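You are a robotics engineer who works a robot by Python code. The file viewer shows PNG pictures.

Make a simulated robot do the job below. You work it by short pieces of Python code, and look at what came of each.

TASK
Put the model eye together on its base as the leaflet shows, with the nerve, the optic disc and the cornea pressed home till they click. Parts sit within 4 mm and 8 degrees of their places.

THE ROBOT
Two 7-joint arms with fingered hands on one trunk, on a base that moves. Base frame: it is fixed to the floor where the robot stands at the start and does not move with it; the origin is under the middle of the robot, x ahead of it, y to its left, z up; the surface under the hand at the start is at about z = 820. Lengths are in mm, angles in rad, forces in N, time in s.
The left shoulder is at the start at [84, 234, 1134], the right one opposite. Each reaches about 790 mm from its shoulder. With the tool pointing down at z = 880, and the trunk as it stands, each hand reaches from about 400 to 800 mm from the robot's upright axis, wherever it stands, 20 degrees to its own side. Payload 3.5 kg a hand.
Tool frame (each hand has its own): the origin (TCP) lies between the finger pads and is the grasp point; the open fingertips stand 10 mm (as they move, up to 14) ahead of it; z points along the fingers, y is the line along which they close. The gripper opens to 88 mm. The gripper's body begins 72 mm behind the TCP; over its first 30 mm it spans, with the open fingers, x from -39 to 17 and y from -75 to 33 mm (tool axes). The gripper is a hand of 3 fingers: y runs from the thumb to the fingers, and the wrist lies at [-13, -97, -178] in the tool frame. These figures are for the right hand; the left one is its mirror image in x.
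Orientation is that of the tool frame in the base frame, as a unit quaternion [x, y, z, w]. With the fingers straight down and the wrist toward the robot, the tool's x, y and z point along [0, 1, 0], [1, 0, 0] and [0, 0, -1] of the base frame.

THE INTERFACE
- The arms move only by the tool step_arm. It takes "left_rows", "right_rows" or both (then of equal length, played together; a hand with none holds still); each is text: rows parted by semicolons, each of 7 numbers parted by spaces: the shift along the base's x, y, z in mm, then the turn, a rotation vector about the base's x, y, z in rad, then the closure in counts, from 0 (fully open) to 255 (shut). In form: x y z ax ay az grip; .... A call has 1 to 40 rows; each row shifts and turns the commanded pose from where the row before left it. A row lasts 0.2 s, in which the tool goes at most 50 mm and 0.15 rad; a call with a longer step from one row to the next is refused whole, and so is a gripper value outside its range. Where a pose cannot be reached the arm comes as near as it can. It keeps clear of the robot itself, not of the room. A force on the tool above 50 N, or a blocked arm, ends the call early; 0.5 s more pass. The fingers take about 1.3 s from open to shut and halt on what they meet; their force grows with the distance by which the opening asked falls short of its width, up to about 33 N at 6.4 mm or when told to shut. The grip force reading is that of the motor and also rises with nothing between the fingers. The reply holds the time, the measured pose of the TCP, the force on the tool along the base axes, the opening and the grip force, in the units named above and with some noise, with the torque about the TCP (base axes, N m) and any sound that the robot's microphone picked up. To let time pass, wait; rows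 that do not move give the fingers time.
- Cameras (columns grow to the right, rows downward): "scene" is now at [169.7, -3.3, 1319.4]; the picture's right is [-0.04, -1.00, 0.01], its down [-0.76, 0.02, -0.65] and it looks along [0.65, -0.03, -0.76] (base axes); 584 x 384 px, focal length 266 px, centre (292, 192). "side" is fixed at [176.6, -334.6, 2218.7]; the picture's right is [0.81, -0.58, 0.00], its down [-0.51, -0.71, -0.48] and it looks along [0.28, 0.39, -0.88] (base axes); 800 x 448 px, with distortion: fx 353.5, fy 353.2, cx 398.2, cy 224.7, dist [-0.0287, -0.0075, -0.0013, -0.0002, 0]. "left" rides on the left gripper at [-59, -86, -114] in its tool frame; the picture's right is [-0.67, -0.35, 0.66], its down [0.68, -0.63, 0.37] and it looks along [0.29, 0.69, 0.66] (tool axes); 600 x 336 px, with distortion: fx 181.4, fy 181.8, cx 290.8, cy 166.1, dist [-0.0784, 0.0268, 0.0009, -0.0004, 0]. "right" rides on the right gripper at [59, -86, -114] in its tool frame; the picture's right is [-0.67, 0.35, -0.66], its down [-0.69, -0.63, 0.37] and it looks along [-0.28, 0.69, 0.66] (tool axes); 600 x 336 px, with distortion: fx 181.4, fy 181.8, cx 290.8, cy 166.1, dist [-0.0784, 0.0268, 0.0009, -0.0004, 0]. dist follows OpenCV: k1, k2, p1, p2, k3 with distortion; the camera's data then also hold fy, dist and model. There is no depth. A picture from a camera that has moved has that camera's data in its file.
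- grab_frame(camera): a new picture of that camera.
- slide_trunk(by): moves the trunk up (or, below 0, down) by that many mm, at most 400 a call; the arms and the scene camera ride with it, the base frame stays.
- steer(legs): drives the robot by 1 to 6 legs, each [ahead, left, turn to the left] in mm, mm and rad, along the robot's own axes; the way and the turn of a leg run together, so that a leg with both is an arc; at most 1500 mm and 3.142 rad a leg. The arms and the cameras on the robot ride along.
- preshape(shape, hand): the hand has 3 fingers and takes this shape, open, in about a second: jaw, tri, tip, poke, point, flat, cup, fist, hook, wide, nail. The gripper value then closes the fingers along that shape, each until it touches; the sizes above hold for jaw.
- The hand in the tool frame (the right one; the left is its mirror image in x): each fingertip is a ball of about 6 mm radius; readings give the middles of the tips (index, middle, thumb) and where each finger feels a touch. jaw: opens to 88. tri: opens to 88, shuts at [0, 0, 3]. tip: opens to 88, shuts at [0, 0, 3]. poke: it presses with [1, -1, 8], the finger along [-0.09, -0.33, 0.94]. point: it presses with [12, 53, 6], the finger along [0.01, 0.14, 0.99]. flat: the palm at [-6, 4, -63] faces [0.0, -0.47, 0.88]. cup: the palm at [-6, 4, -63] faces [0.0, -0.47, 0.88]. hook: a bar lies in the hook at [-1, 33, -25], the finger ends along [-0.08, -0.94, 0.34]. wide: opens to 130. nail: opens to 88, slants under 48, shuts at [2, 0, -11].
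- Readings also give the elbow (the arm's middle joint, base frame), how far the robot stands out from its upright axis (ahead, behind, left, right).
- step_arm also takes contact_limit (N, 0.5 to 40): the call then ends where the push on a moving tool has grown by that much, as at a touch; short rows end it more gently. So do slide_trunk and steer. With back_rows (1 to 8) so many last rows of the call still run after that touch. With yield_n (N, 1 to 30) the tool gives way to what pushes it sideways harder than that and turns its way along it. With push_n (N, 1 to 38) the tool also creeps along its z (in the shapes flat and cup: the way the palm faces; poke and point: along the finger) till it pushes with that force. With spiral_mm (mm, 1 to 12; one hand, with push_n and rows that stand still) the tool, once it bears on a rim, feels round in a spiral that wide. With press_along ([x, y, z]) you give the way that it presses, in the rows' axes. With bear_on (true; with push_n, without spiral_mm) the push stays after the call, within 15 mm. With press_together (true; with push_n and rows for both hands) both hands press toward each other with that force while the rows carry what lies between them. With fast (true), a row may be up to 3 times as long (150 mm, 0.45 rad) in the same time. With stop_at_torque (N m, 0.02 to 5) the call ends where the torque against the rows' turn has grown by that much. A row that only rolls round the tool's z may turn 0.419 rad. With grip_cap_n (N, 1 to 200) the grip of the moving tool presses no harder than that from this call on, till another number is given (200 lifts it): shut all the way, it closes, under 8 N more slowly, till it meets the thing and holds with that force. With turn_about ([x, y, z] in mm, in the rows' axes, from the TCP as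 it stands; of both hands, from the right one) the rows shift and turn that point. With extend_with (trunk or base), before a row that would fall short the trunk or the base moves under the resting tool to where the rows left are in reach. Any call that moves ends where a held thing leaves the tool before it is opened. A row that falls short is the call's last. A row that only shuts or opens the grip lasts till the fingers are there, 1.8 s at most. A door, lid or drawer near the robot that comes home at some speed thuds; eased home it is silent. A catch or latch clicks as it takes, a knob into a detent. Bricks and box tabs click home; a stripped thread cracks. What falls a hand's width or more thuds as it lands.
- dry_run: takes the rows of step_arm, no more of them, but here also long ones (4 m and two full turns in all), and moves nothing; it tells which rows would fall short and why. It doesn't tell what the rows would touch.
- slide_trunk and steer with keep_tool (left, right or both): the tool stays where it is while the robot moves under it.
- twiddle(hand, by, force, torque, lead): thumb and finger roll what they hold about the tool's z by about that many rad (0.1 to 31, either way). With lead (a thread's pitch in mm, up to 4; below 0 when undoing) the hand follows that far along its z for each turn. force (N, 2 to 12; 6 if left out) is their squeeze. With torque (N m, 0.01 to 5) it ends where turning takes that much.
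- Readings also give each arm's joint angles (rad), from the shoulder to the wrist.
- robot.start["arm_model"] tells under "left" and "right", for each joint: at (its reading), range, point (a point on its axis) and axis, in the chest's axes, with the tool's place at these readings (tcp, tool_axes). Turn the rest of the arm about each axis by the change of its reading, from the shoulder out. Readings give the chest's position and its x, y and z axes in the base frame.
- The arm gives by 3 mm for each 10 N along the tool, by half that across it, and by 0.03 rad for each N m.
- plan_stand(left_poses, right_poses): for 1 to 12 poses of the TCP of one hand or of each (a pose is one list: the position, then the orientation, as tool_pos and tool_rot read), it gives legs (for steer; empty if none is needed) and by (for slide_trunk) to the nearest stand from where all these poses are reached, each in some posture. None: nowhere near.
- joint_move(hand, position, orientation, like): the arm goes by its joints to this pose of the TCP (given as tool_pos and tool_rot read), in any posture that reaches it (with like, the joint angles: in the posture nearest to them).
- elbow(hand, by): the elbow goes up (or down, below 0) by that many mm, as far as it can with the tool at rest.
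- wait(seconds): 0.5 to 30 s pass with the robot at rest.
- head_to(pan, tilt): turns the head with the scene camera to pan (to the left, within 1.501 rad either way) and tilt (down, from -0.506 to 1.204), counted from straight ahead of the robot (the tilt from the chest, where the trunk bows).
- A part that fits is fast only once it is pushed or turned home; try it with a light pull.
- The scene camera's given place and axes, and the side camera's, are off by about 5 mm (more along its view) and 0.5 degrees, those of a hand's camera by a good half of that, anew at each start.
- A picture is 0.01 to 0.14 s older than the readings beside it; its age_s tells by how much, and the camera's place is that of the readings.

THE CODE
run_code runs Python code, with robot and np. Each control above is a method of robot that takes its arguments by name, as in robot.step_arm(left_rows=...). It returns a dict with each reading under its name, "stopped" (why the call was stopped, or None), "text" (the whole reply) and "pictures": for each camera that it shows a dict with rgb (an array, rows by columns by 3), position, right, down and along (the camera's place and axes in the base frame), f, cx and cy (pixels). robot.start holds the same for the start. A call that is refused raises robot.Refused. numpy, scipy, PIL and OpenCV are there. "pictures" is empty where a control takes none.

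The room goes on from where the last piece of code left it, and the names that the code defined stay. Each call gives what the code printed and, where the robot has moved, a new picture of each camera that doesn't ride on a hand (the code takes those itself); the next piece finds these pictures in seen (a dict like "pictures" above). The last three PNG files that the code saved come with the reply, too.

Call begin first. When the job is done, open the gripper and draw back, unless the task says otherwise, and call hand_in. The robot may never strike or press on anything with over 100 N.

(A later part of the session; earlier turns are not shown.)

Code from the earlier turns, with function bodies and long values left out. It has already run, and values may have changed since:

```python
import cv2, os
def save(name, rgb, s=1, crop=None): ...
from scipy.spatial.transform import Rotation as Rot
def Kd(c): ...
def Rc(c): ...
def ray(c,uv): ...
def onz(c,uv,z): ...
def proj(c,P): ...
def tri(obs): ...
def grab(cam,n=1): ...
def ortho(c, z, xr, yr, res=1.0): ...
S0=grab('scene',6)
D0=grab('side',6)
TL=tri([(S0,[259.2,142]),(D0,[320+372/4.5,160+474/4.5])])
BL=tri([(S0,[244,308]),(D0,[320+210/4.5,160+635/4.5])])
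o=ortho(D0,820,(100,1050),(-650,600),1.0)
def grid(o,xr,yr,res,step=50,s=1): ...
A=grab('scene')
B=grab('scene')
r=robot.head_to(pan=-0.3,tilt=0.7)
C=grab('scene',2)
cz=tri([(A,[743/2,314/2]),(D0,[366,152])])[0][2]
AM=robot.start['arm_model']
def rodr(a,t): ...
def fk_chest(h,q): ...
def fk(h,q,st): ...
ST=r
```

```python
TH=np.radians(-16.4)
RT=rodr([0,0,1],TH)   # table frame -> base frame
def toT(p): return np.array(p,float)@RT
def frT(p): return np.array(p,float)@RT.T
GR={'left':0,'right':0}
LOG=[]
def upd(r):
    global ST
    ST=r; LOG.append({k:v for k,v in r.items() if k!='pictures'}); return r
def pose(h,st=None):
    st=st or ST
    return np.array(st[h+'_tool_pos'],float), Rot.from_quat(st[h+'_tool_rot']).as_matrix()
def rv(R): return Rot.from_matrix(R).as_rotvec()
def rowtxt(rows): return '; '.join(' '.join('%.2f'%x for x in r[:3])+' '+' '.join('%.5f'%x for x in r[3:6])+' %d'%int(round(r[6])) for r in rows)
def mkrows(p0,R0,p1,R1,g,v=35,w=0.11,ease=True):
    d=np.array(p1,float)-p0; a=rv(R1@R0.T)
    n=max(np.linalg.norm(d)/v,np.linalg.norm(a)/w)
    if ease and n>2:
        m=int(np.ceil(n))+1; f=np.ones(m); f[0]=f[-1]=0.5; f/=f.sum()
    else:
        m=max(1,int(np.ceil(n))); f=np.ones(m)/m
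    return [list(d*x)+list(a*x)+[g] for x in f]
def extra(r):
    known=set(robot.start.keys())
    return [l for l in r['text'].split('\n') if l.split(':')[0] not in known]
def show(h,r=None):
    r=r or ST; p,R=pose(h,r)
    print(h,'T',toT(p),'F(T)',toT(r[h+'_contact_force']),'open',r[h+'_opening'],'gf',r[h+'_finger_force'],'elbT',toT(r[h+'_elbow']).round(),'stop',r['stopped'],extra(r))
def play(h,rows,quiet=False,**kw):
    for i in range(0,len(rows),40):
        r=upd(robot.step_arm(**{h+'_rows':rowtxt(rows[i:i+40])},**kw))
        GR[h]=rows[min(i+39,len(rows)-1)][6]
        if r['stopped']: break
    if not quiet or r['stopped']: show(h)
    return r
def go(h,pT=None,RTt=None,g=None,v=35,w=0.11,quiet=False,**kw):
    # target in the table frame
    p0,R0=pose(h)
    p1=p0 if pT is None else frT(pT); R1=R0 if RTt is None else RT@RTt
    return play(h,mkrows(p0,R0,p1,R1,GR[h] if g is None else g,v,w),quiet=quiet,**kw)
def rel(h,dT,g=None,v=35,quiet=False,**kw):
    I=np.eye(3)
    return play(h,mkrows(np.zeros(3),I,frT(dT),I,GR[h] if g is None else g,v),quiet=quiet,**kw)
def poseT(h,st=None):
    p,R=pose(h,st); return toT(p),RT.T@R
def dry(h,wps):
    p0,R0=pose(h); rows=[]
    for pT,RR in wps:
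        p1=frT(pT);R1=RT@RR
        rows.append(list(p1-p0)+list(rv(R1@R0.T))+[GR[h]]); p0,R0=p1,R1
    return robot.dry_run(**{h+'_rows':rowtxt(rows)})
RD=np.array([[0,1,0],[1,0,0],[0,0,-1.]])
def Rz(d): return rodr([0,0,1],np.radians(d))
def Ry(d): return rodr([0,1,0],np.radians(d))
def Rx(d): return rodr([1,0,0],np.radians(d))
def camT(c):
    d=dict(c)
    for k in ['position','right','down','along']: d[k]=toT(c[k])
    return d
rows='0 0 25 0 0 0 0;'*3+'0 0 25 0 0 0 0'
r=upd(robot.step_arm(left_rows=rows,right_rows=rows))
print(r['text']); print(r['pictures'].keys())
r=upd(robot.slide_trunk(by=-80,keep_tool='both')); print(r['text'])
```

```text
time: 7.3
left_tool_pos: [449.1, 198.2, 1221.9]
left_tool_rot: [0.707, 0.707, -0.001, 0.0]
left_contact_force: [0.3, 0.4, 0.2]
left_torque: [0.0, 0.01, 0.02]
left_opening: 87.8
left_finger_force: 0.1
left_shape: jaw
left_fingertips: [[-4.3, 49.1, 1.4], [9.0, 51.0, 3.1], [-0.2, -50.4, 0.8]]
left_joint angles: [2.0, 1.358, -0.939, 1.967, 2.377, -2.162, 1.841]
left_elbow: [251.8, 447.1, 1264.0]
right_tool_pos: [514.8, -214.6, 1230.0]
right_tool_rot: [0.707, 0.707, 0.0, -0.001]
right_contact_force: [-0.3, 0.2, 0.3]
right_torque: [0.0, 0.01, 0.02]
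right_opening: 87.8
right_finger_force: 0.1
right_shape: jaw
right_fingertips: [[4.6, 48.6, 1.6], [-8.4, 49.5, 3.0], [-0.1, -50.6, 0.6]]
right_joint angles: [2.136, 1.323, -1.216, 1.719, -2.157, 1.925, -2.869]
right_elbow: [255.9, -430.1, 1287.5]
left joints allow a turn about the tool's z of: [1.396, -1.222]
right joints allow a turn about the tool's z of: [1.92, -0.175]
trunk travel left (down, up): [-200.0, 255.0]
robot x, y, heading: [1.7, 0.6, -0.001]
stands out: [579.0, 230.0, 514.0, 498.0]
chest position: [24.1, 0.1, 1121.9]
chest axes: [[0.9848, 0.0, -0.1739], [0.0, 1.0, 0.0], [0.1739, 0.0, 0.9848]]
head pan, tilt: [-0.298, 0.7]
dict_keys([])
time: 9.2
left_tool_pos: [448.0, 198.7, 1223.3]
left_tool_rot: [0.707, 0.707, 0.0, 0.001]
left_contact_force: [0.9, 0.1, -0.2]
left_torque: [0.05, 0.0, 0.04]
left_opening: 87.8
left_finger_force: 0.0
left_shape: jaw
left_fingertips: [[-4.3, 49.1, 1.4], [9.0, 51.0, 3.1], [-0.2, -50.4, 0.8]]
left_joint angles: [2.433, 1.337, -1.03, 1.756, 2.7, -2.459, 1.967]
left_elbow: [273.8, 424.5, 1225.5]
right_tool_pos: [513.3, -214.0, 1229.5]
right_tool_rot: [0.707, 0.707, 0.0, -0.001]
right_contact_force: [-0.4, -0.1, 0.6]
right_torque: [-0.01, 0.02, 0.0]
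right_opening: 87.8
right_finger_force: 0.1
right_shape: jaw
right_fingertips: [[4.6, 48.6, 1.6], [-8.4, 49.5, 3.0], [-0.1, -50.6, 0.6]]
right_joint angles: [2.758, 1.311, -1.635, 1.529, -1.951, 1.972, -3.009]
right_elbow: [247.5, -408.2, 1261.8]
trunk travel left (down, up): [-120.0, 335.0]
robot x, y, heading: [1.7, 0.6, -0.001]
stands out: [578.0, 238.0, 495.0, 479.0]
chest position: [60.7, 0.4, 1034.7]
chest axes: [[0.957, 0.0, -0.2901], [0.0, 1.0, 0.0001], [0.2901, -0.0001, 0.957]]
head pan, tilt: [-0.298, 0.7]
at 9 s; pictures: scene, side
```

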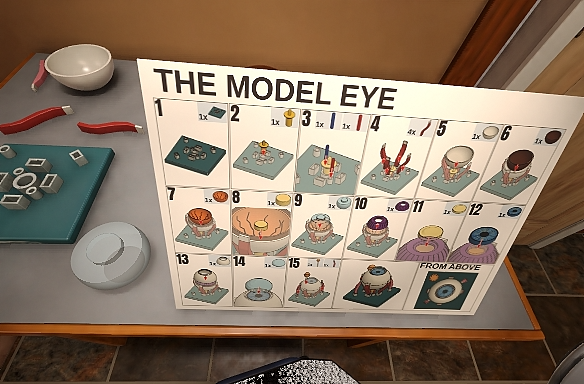

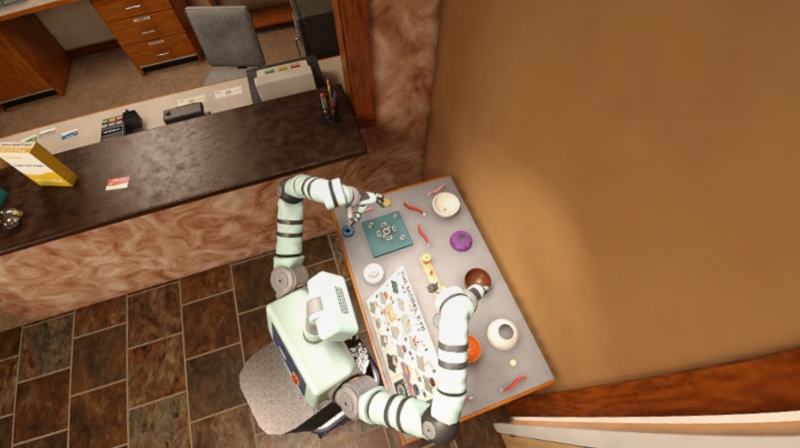

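```python
LV=[]
for pan,tilt in [(-0.3,0.6),(0.25,0.55),(0.4,0.35),(0.35,0.8),(0.05,0.3),(-0.3,0.25),(-0.8,0.3),(-1.0,0.55),(-0.9,0.8),(-0.4,1.0),(-0.35,0.62)]:
    upd(robot.head_to(pan=pan,tilt=tilt)); LV.append(camT(grab('scene',1)))
print([c['position'] for c in LV])
# leaflet plane in the table frame
P0=np.array([428.5,152,1090.]); e1=np.array([0,-1,0.]); e2=np.array([289-428.5,0,820-1090.]); e2/=np.linalg.norm(e2)
def flat(c,res=0.3,W=420,H=310):
    a,b=np.meshgrid(np.arange(-5,W,res),np.arange(-5,H,res))
    P=P0+a.reshape(-1,1)*e1+b.reshape(-1,1)*e2
    uv=proj(c,P).astype(np.float32).reshape(a.shape+(2,))
    im=cv2.remap(np.asarray(c['rgb'],np.float32),uv[...,0],uv[...,1],cv2.INTER_CUBIC)
    h,w=c['rgb'].shape[:2]
    m=(uv[...,0]>2)&(uv[...,0]<w-3)&(uv[...,1]>2)&(uv[...,1]<h-3)
    gx=np.gradient(uv,axis=1);gy=np.gradient(uv,axis=0)
    J=np.abs(gx[...,0]*gy[...,1]-gx[...,1]*gy[...,0])
    return im,m,J
F=[flat(c) for c in LV]
ref=cv2.cvtColor(F[0][0],cv2.COLOR_RGB2GRAY)
acc=np.zeros_like(F[0][0]);ws=np.zeros(ref.shape,np.float32)
for im,m,J in F:
    g=cv2.cvtColor(im,cv2.COLOR_RGB2GRAY); H=np.eye(3,dtype=np.float32)
    try:
        for sg in (8,3):
            mi=cv2.erode(m.astype(np.uint8),np.ones((31,31)))
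            cc,H=cv2.findTransformECC(cv2.GaussianBlur(ref,(0,0),sg),cv2.GaussianBlur(g,(0,0),sg),H,cv2.MOTION_HOMOGRAPHY,(3,40,1e-5),mi,1)
    except Exception as e: print('fail'); continue
    sz=ref.shape[::-1];fl=cv2.INTER_LINEAR|cv2.WARP_INVERSE_MAP
    w=cv2.warpPerspective((m*np.minimum(J,1)**3).astype(np.float32),H,sz,flags=fl)
    acc+=cv2.warpPerspective(im,H,sz,flags=fl)*w[...,None]; ws+=w; print(cc,end=' ')
LEAF=np.clip(acc/(ws[...,None]+1e-12),0,255)
save('a.png',LEAF)
```

```text
[array([ 227.76,   38.99, 1221.4 ]), array([ 217.47,   87.77, 1225.1 ]), array([ 217.63,  103.14, 1243.5 ]), array([ 198.92,   88.46, 1207.6 ]), array([ 235.22,   74.55, 1245.9 ]), array([ 242.41,   41.64, 1252.  ]), array([ 229.56,   -4.68, 1254.5 ]), array([ 209.6 ,  -19.72, 1236.9 ]), array([ 201.06,   -8.79, 1215.3 ]), array([ 199.19,   29.44, 1196.1 ]), array([ 226.48,   34.13, 1220.4 ])]
0.9999999968095107 0.9898606359750878 0.9818278765095195 0.9900088478738 0.9872934053097907 0.9923013997057137 0.9837179225724301 0.9851523481133048 0.9848115302947383 0.9916080585646542 0.9887226370887293
at 23 s; pictures: scene, side, a.png
```

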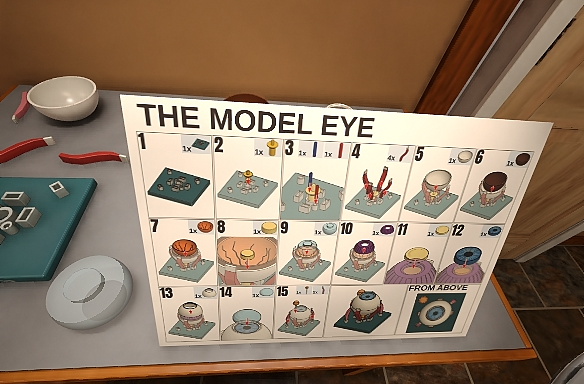

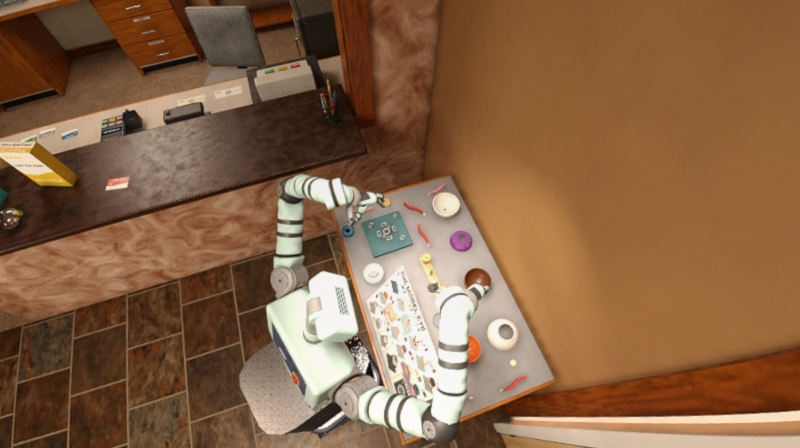

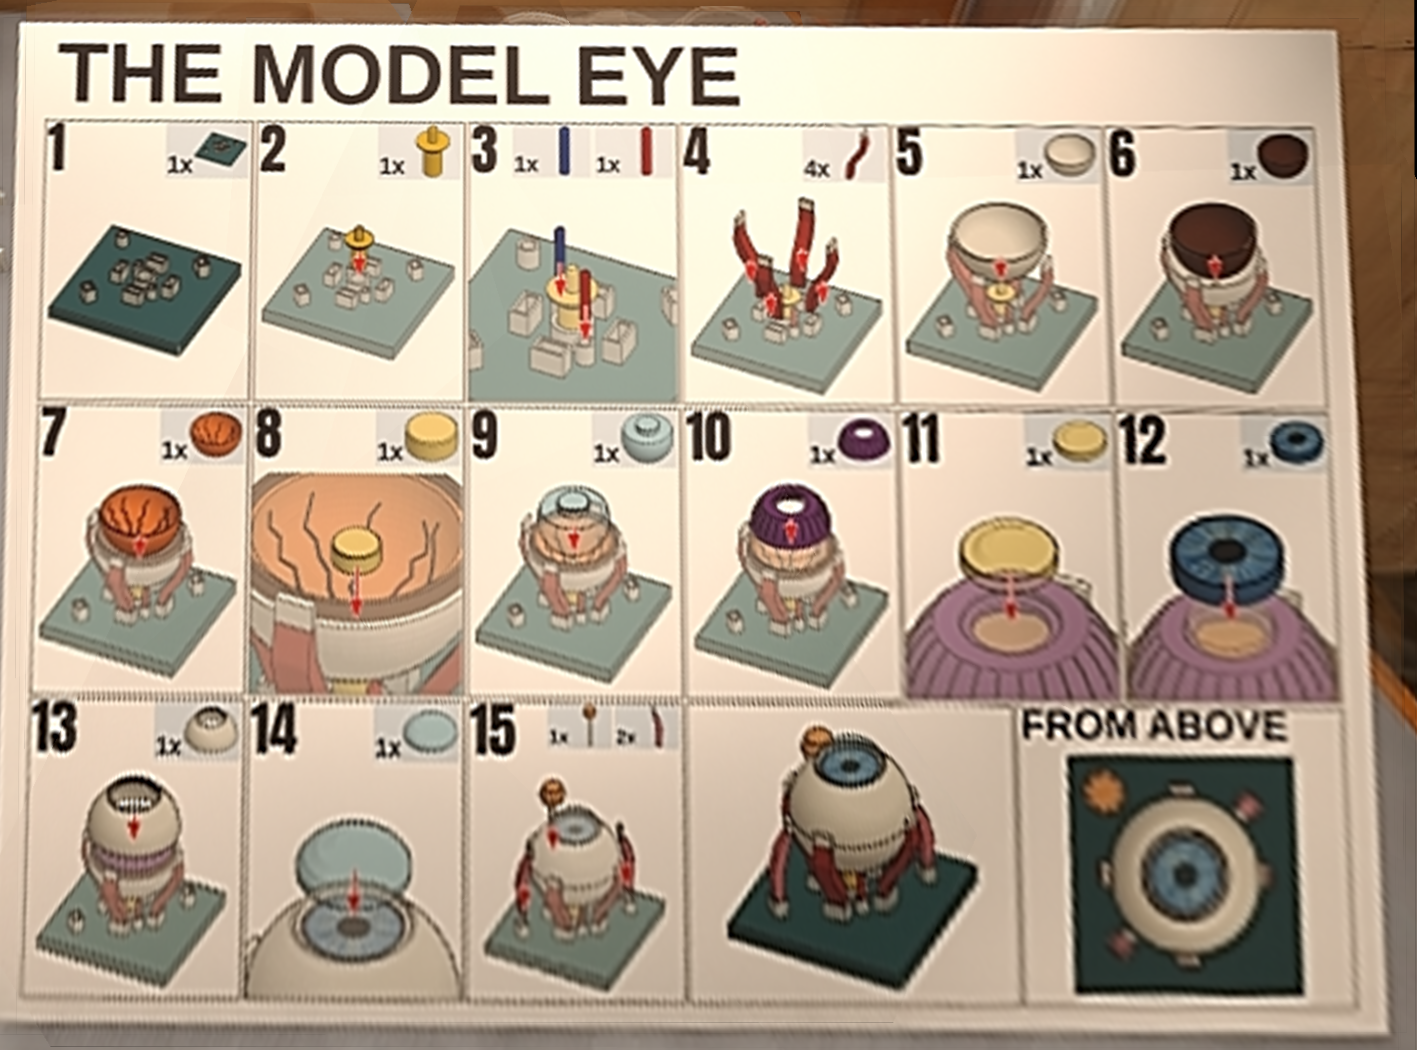

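```python
save('a.png',LEAF,2.2,(460,120,1110,405))
save('b.png',LEAF,2.2,(460,700,1110,1005))
upd(robot.slide_trunk(by=150,keep_tool='both'))
upd(robot.head_to(pan=0.0,tilt=0.75))
print(ST['text'])
```

```text
time: 27.1
left_tool_pos: [449.7, 199.3, 1220.5]
left_tool_rot: [0.707, 0.707, -0.001, 0.0]
left_contact_force: [0.0, -0.1, 0.6]
left_torque: [0.0, -0.03, -0.01]
left_opening: 87.8
left_finger_force: 0.0
left_shape: jaw
left_fingertips: [[-4.3, 49.1, 1.4], [9.0, 51.0, 3.1], [-0.2, -50.4, 0.8]]
left_joint angles: [1.677, 1.328, -0.902, 2.08, 2.117, -1.986, 1.792]
left_elbow: [239.5, 457.1, 1304.3]
right_tool_pos: [515.7, -215.6, 1230.4]
right_tool_rot: [0.707, 0.707, -0.001, -0.001]
right_contact_force: [-0.5, 0.6, 1.0]
right_torque: [-0.01, 0.0, -0.02]
right_opening: 87.8
right_finger_force: 0.1
right_shape: jaw
right_fingertips: [[4.6, 48.6, 1.6], [-8.4, 49.5, 3.0], [-0.1, -50.6, 0.6]]
right_joint angles: [2.222, 1.33, -1.695, 1.82, -1.932, 1.443, -2.59]
right_elbow: [215.0, -433.7, 1380.9]
trunk travel left (down, up): [-270.0, 185.0]
robot x, y, heading: [1.7, 0.6, -0.001]
stands out: [579.0, 230.0, 523.0, 507.0]
chest position: [-0.7, 0.3, 1195.3]
chest axes: [[0.9957, 0.0, -0.0929], [0.0, 1.0, 0.0], [0.0929, 0.0, 0.9957]]
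head pan, tilt: [0.0, 0.75]
at 27 s; pictures: scene, side, a.png, b.png
```

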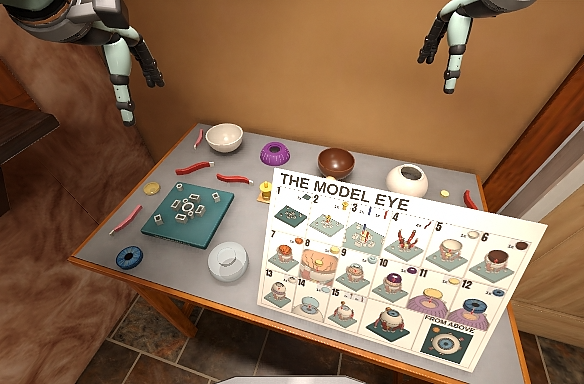

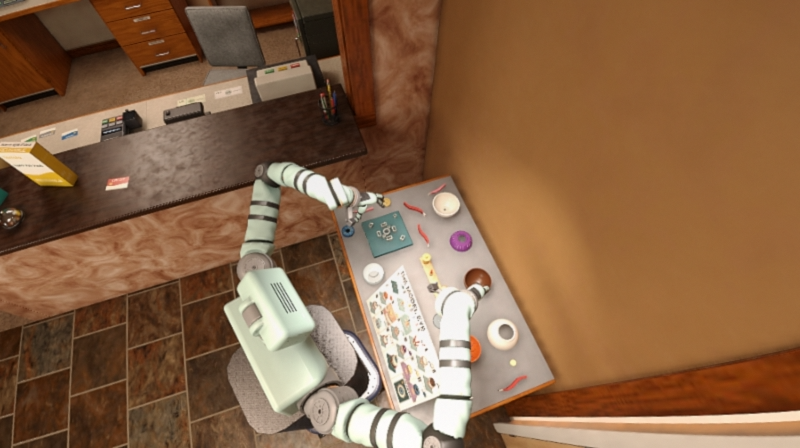

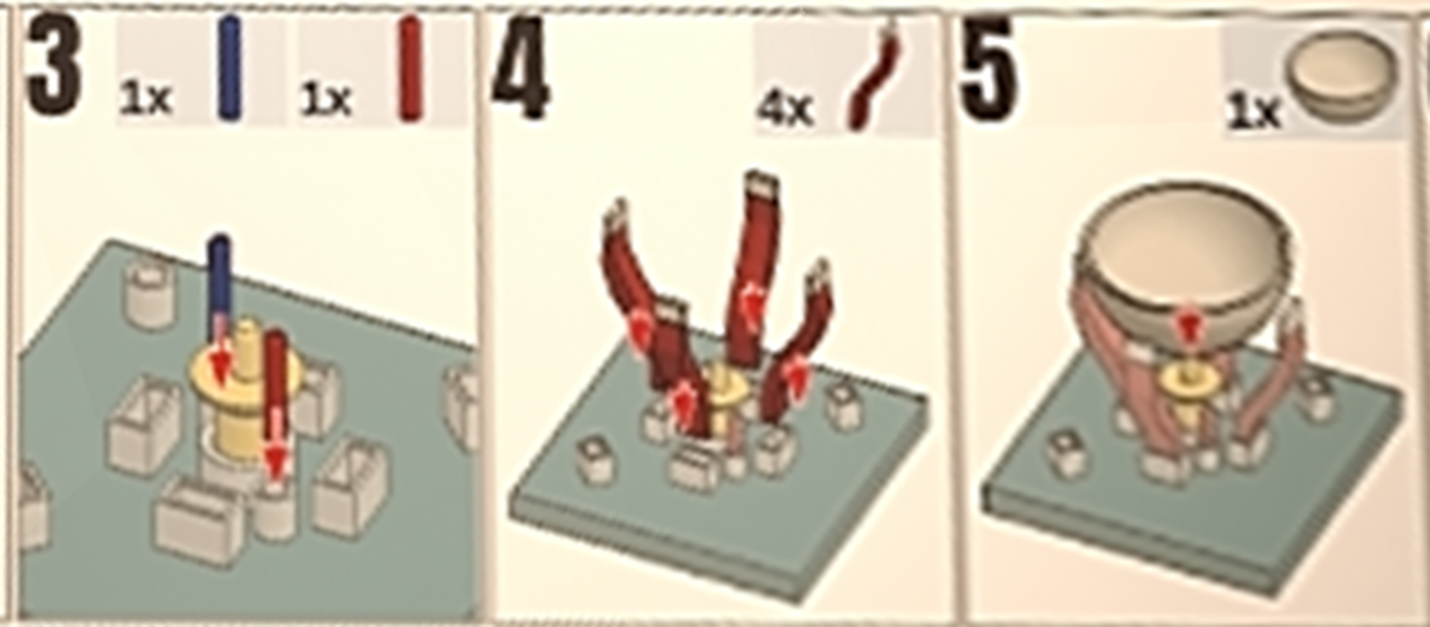

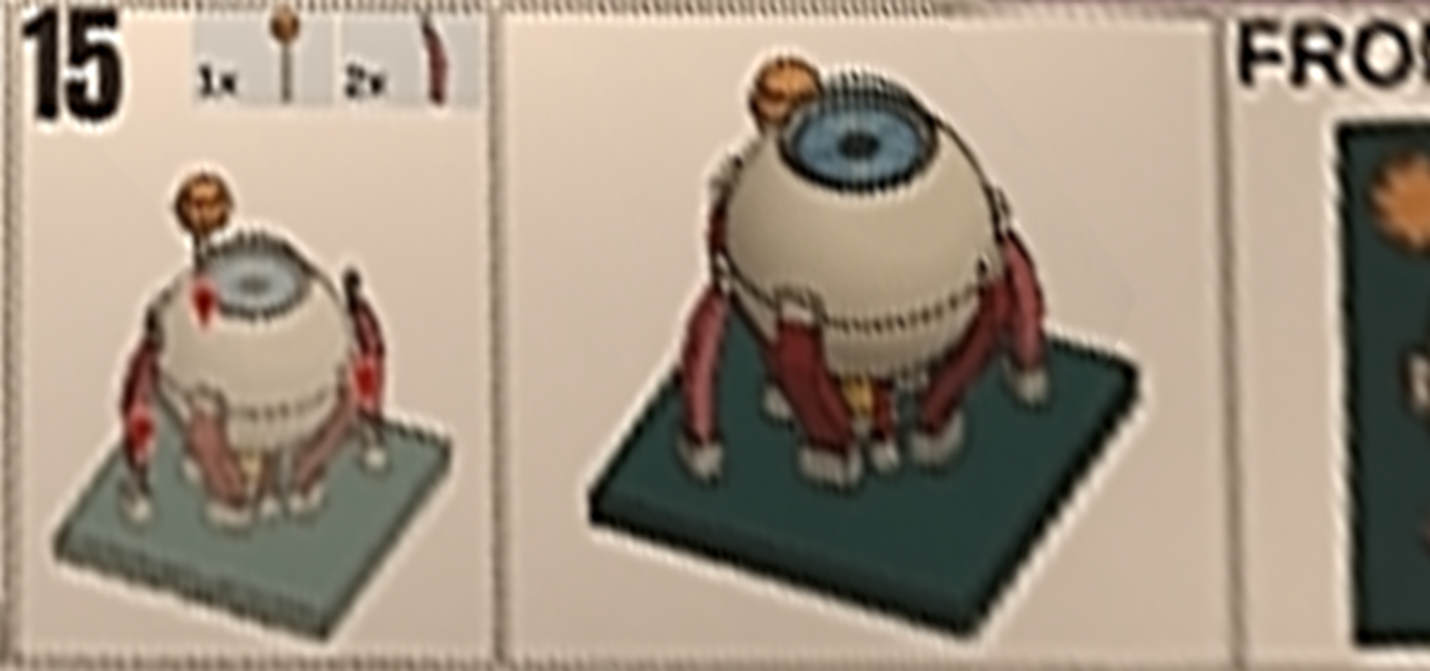

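```python
for s in [robot.start,LOG[0],LOG[1],LOG[-1]]:
    for h in ['left','right']:
        p,R,pts,axs=fk(h,s[h+'_joint angles'],s); pm,Rm=pose(h,s); print(h,p-pm,np.degrees(rv(R@Rm.T)))
R0c=camT(grab('right',2)); save('r.png',R0c['rgb'],2)
D1=camT(grab('side',4))
save('a.png',grid(ortho(D1,820,(230,900),(-400,680),0.8),(230,900),(-400,680),0.8))
show('left');show('right')
```

```text
left [-5.89  0.78  3.31] [ 0.12 -0.3   0.07]
right [-4.2  -0.77  2.63] [-0.06 -0.16 -0.05]
left [-4.46 -0.1   2.38] [ 0.11 -0.14  0.02]
right [-4.49  0.27  3.16] [-0.06 -0.08  0.05]
left [-3.03  0.21  2.72] [ 0.03 -0.06  0.03]
right [-2.73  0.12  4.62] [-0.06 -0.27  0.03]
left [-5.07 -0.55  2.73] [ 0.09 -0.18  0.02]
right [-5.    1.3   2.23] [ 0.08 -0.25 -0.02]
left T [ 375.13  318.16 1220.5 ] F(T) [ 0.03 -0.1   0.6 ] open 87.8 gf 0.0 elbT [ 101.  506. 1304.] stop None []
right T [ 555.59  -61.22 1230.4 ] F(T) [-0.65  0.43  1.  ] open 87.8 gf 0.1 elbT [ 329. -355. 1381.] stop None []
at 27 s; pictures: r.png, a.png
```

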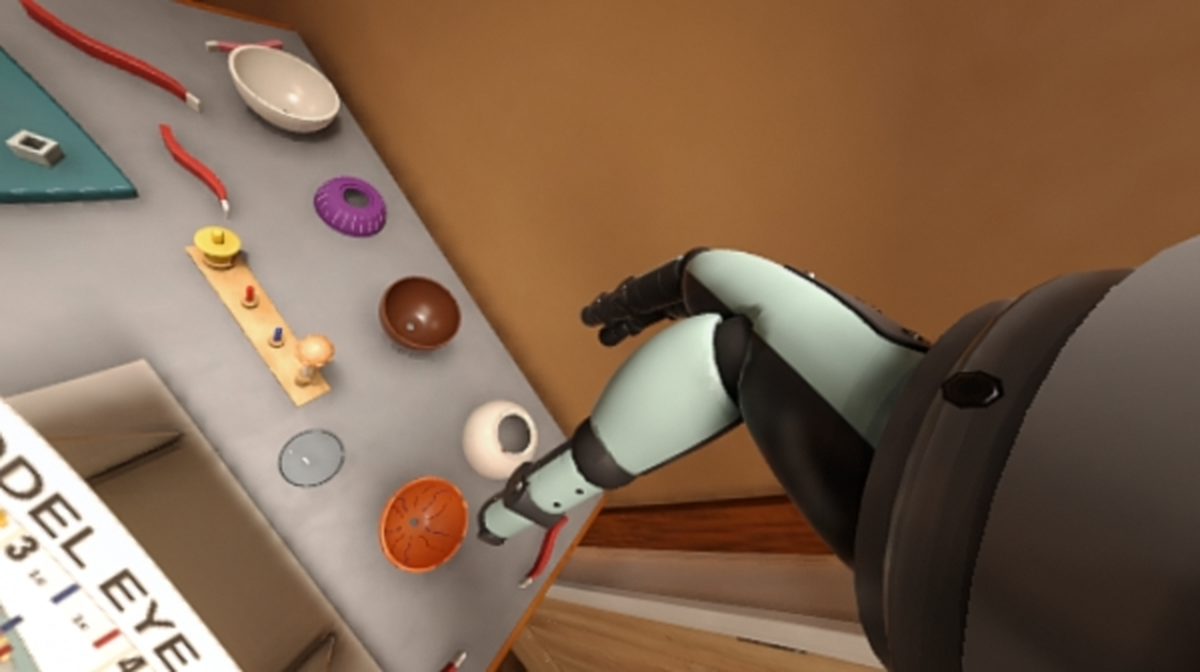

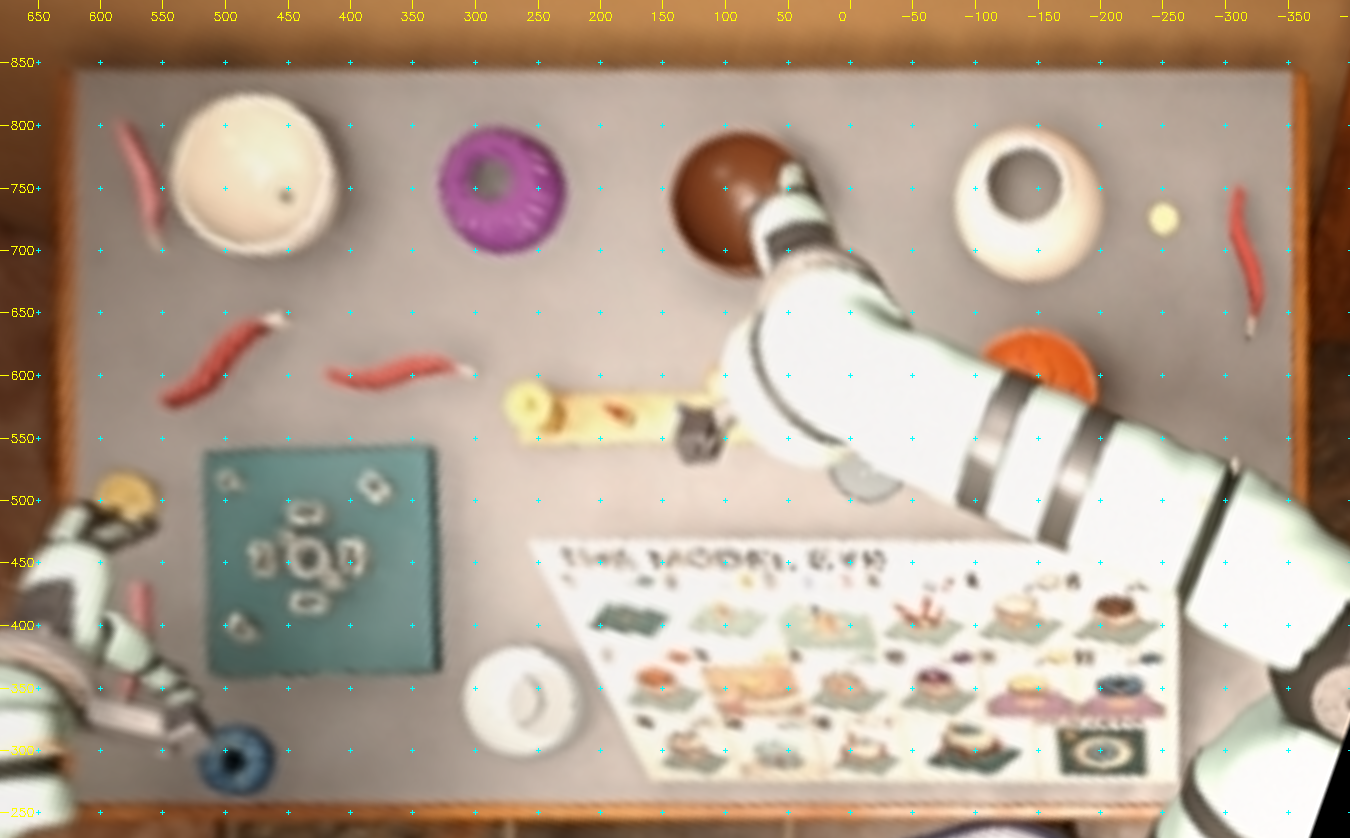

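```python
def goc(h,pT=None,RTt=None,g=None,tol=0.7,n=2,quiet=False,**kw):
    r=go(h,pT,RTt,g,quiet=True,**kw)
    for i in range(n):
        if r['stopped']: break
        p,R=poseT(h)
        if (pT is None or np.linalg.norm(p-pT)<tol) and (RTt is None or np.linalg.norm(rv(RTt@R.T))<0.006): break
        r=go(h,pT,RTt,g,quiet=True,**kw)
    if not quiet: show(h)
    return r
print(dry('left',[([440,430,1100],RD),([440,430,950],RD)])['text'])
goc('left',[440,430,1100],RD)
upd(robot.slide_trunk(by=-50,keep_tool='right'))
goc('left',[470,450,960],RD)
print(ST['text'])
def snap(h,n=2):
    c=camT(grab(h,n)); c['tool']=poseT(h); c['hand']=h; return c
BV=[snap('left')]
save('l.png',BV[0]['rgb'],2.4)
```

```text
every row is in reach
left fingertips at the last pose, as now bent (base frame): [[589.0, 269.0, 949.0], [594.0, 282.0, 948.0], [495.0, 301.0, 950.0]]
left T [ 439.67  428.99 1100.2 ] F(T) [ 0.14  0.25 -0.1 ] open 87.8 gf 0.0 elbT [  79.  532. 1206.] stop None ["left joints allow a turn about the tool's z of: [1.571, -1.571]"]
left T [471.5  450.45 960.4 ] F(T) [ 1.28 -0.46  1.2 ] open 87.8 gf 0.1 elbT [  92.  533. 1121.] stop None ["left joints allow a turn about the tool's z of: [1.92, -1.571]"]
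time: 34.4
left_tool_pos: [579.5, 299.0, 960.4]
left_tool_rot: [0.8, 0.6, 0.0, 0.003]
left_contact_force: [1.1, -0.8, 1.2]
left_torque: [0.01, -0.01, 0.03]
left_opening: 87.8
left_finger_force: 0.1
left_shape: jaw
left_fingertips: [[-4.3, 49.1, 1.4], [9.0, 51.0, 3.1], [-0.2, -50.4, 0.8]]
left_joint angles: [1.033, 1.267, -0.768, 1.723, 1.569, -1.23, 0.759]
left_elbow: [239.1, 485.4, 1121.3]
right_tool_pos: [515.0, -213.2, 1231.6]
right_tool_rot: [0.707, 0.707, -0.001, -0.001]
right_contact_force: [0.2, 0.5, 0.0]
right_torque: [-0.03, -0.02, -0.03]
right_opening: 87.8
right_finger_force: 0.1
right_shape: jaw
right_fingertips: [[4.6, 48.6, 1.6], [-8.4, 49.5, 3.0], [-0.1, -50.6, 0.6]]
right_joint angles: [2.381, 1.344, -1.677, 1.759, -1.899, 1.585, -2.707]
right_elbow: [218.7, -430.0, 1346.2]
left joints allow a turn about the tool's z of: [1.92, -1.571]
trunk travel left (down, up): [-220.0, 235.0]
robot x, y, heading: [1.7, 0.6, -0.001]
stands out: [645.0, 230.0, 557.0, 502.0]
chest position: [16.8, -0.3, 1145.6]
chest axes: [[0.9894, 0.0, -0.1455], [0.0, 1.0, -0.0004], [0.1455, 0.0004, 0.9894]]
head pan, tilt: [0.0, 0.75]
at 34 s; pictures: scene, side, l.png
```

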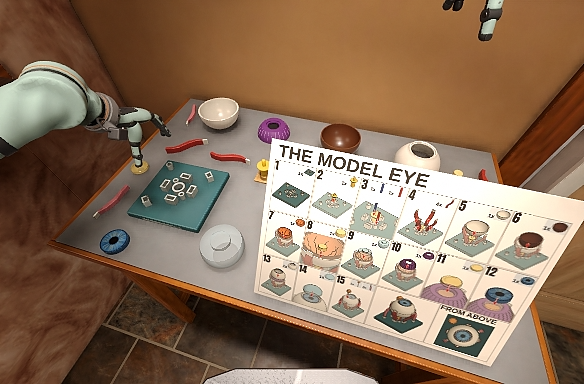

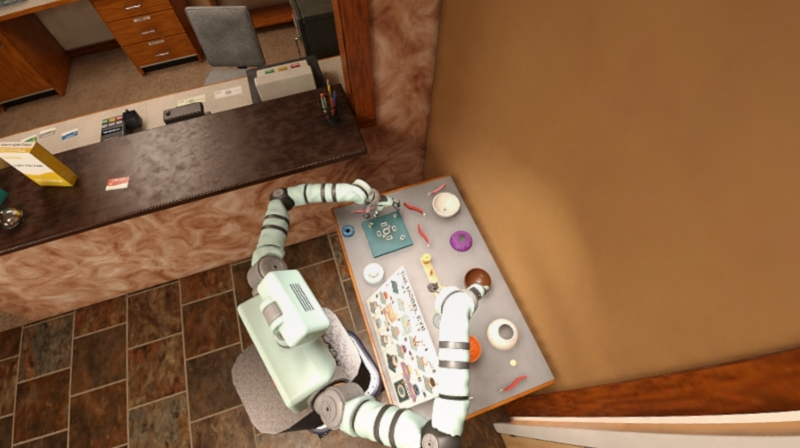

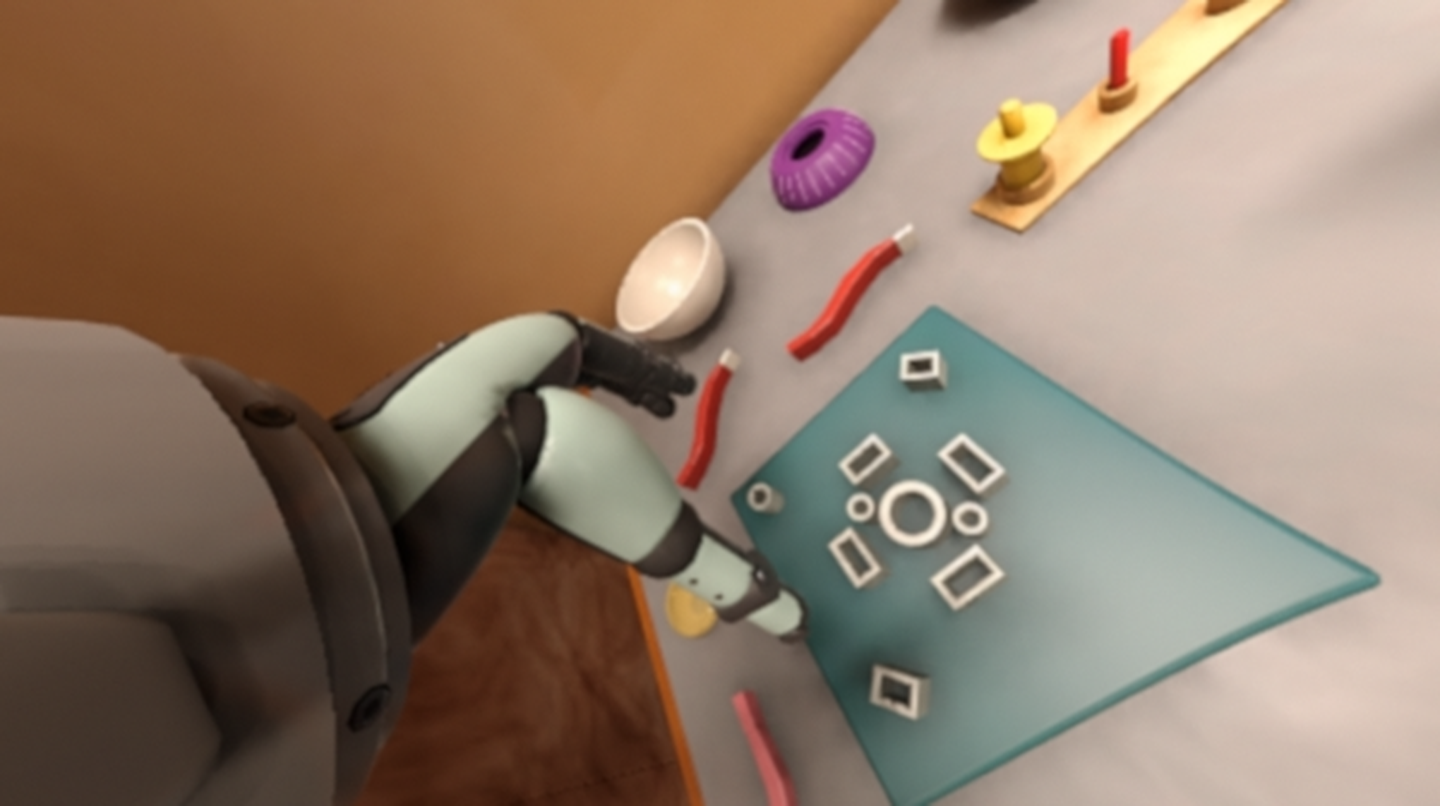

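```python
for s in LOG[-3:]: print(poseT('left',s)[0], np.degrees(rv(poseT('left',s)[1]@RD.T)))
views=[([510,470,920],RD),([470,500,920],Rz(35)@RD),([500,430,920],Rz(-35)@RD),([470,390,930],Rz(-70)@RD),([440,430,910],Ry(20)@RD),([500,490,1000],Rz(20)@Ry(25)@RD),([430,480,900],Rz(0)@Ry(-25)@RD)]
print(dry('left',views)['text'])
```

```text
[472.04 449.67 958.6 ] [ 0.21  0.28 -0.43]
[467.94 450.86 959.3 ] [-0.21 -0.28  0.14]
[471.5  450.45 960.4 ] [-0.21 -0.28  0.14]
every row is in reach
left fingertips at the last pose, as now bent (base frame): [[589.0, 320.0, 919.0], [594.0, 333.0, 918.0], [504.0, 350.0, 878.0]]
at 34 s; pictures: scene, side
```

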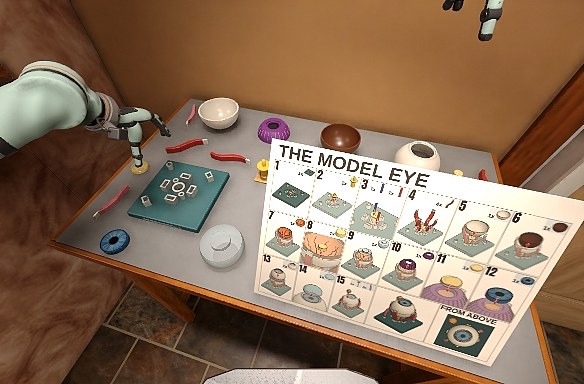

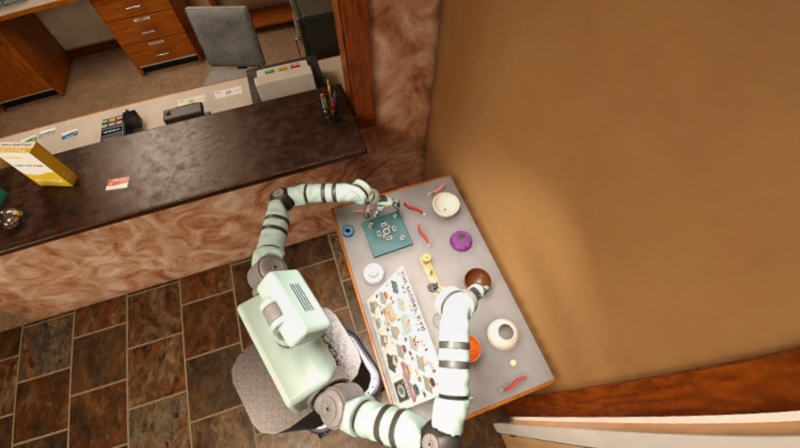

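```python
def P(h='left'): return poseT(h)[0]
print(P()); upd(robot.wait(seconds=1)); print('wait',P())
for d in [[-1,0,0],[-1,0,0],[1,0,0],[1,0,0],[0,1,0],[0,-1,0],[0,0,-1],[0,0,-1],[0,0,0],[0,0,-10],[10,0,0],[-10,0,0]]:
    p=P(); t=ST['time']; rel('left',d,quiet=True); a=P()-p; t1=ST['time']; upd(robot.wait(seconds=0.6)); print(d,a,P()-p,round(t1-t,2),ST['left_joint angles'])
```

```text
[471.5  450.45 960.4 ]
wait [471.47 450.55 960.5 ]
[-1, 0, 0] [-1.18 -1.29 -0.8 ] [-1.18 -1.29 -0.8 ] 0.4 [1.03, 1.271, -0.768, 1.726, 1.569, -1.229, 0.761]
[-1, 0, 0] [-1.26  1.09  0.5 ] [-1.26  1.09  0.5 ] 0.5 [1.03, 1.274, -0.766, 1.73, 1.571, -1.229, 0.761]
[1, 0, 0] [-0.1  -0.03  0.  ] [0. 0. 0.] 0.3 [1.03, 1.274, -0.766, 1.73, 1.571, -1.229, 0.761]
[1, 0, 0] [ 1.96 -0.99  0.5 ] [ 1.96 -0.99  0.4 ] 0.4 [1.033, 1.269, -0.768, 1.726, 1.571, -1.23, 0.761]
[0, 1, 0] [0.99 1.96 0.7 ] [0.9  2.25 0.2 ] 0.7 [1.033, 1.267, -0.768, 1.717, 1.571, -1.23, 0.754]
[0, -1, 0] [-0.91 -2.56  0.6 ] [-0.94 -2.47  0.5 ] 0.3 [1.033, 1.269, -0.768, 1.723, 1.571, -1.23, 0.759]
[0, 0, -1] [ 0.23 -0.77 -2.1 ] [ 0.2  -0.67 -2.  ] 0.5 [1.031, 1.269, -0.768, 1.728, 1.566, -1.229, 0.763]
[0, 0, -1] [-0.93  0.67 -0.3 ] [-0.93  0.67 -0.3 ] 0.4 [1.03, 1.267, -0.768, 1.726, 1.566, -1.227, 0.761]
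[0, 0, 0] [0. 0. 0.] [0. 0. 0.] 0.3 [1.03, 1.267, -0.768, 1.726, 1.566, -1.227, 0.761]
[0, 0, -10] [  1.69   0.29 -10.7 ] [  1.72   0.19 -10.6 ] 0.6 [1.012, 1.257, -0.773, 1.723, 1.541, -1.208, 0.757]
[10, 0, 0] [ 8.12 -1.36 -0.8 ] [ 9.23 -0.2   0.3 ] 0.8 [1.037, 1.223, -0.78, 1.679, 1.543, -1.22, 0.744]
[-10, 0, 0] [-11.63  -0.5   -1.2 ] [-11.19  -0.58  -1.4 ] 0.5 [1.012, 1.257, -0.773, 1.724, 1.543, -1.21, 0.759]
at 48 s; pictures: scene, side
```

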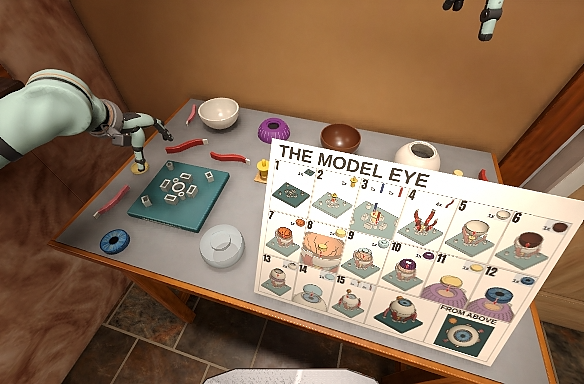

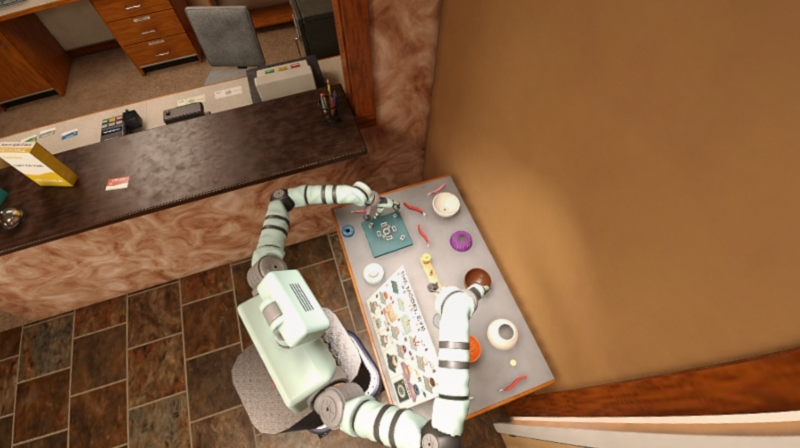

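```python
def fine(h,pT,RTt=None,tol=0.6,n=6,gain=0.6,quiet=True,axes=(1,1,1),**kw):
    pT=np.array(pT,float)
    for i in range(n):
        p,R=poseT(h); e=(pT-p)*np.array(axes); a=np.zeros(3) if RTt is None else rv(RTt@R.T)
        if np.linalg.norm(e)<tol and np.linalg.norm(a)<0.008: break
        k=gain if np.linalg.norm(e)<4 else 0.9
        if np.linalg.norm(a)<0.005: a=a*0
        r=play(h,[list(frT(e*k))+list(frT(a*0.7))+[GR[h]],[0]*6+[GR[h]]],quiet=True,**kw)
        if r['stopped']: break
    if not quiet: show(h)
def goc(h,pT=None,RTt=None,g=None,tol=0.6,n=6,quiet=False,**kw):
    if pT is None: pT=poseT(h)[0]
    r=go(h,pT,RTt,g,quiet=True,**kw)
    if not r['stopped'] and np.linalg.norm(poseT(h)[0]-pT)<10: fine(h,pT,RTt,tol,n)
    if not quiet: show(h)
    return ST
for p,R in views:
    go('left',p,R); upd(robot.wait(seconds=0.6)); BV.append(snap('left'))
go('left',[470,450,960],RD)
def tile(ims,nc):
    ims=[np.clip(i,0,255).astype(np.uint8) for i in ims]
    while len(ims)%nc: ims.append(np.zeros_like(ims[0]))
    return np.vstack([np.hstack(ims[i:i+nc]) for i in range(0,len(ims),nc)])
save('a.png',tile([ortho(c,850,(370,540),(335,505),0.45) for c in BV],4))
```

```text
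left T [510.04 470.03 919.5 ] F(T) [ 0.09  0.76 -0.1 ] open 87.8 gf 0.1 elbT [ 123.  516. 1091.] stop None ["left joints allow a turn about the tool's z of: [1.222, -1.92]"]
left T [469.7  501.21 922.3 ] F(T) [-0.01  0.73  0.3 ] open 87.8 gf 0.1 elbT [ 103.  530. 1107.] stop None ["left joints allow a turn about the tool's z of: [2.094, -1.222]"]
left T [501.51 428.53 920.5 ] F(T) [-0.36 -0.21  0.3 ] open 87.8 gf 0.0 elbT [ 142.  509. 1078.] stop None ["left joints allow a turn about the tool's z of: [1.047, -2.269]"]
left T [470.15 390.95 929.3 ] F(T) [ 0.4 -0.3 -0.5] open 87.8 gf 0.0 elbT [ 162.  497. 1078.] stop None ["left joints allow a turn about the tool's z of: [0.873, -2.618]"]
left T [438.01 429.65 909.8 ] F(T) [ 1.17 -0.8   0.3 ] open 87.8 gf 0.0 elbT [ 126.  520. 1121.] stop None ["left joints allow a turn about the tool's z of: [1.571, -2.094]"]
left T [501.87 491.08 999.6 ] F(T) [ 0.28 -0.23  0.9 ] open 87.8 gf 0.0 elbT [ 199.  479. 1165.] stop None ["left joints allow a turn about the tool's z of: [0.698, -1.222]"]
left T [430.49 478.93 899.8 ] F(T) [ 0.72 -0.31 -0.5 ] open 87.8 gf 0.1 elbT [  -6.  548. 1096.] stop None ["left joints allow a turn about the tool's z of: [0.175, -3.491]"]
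left T [470.11 449.52 960.1 ] F(T) [-0.76  0.82 -0.8 ] open 87.8 gf 0.2 elbT [  92.  538. 1149.] stop None ["left joints allow a turn about the tool's z of: [1.92, -2.269]"]
at 68 s; pictures: scene, side, a.png
```

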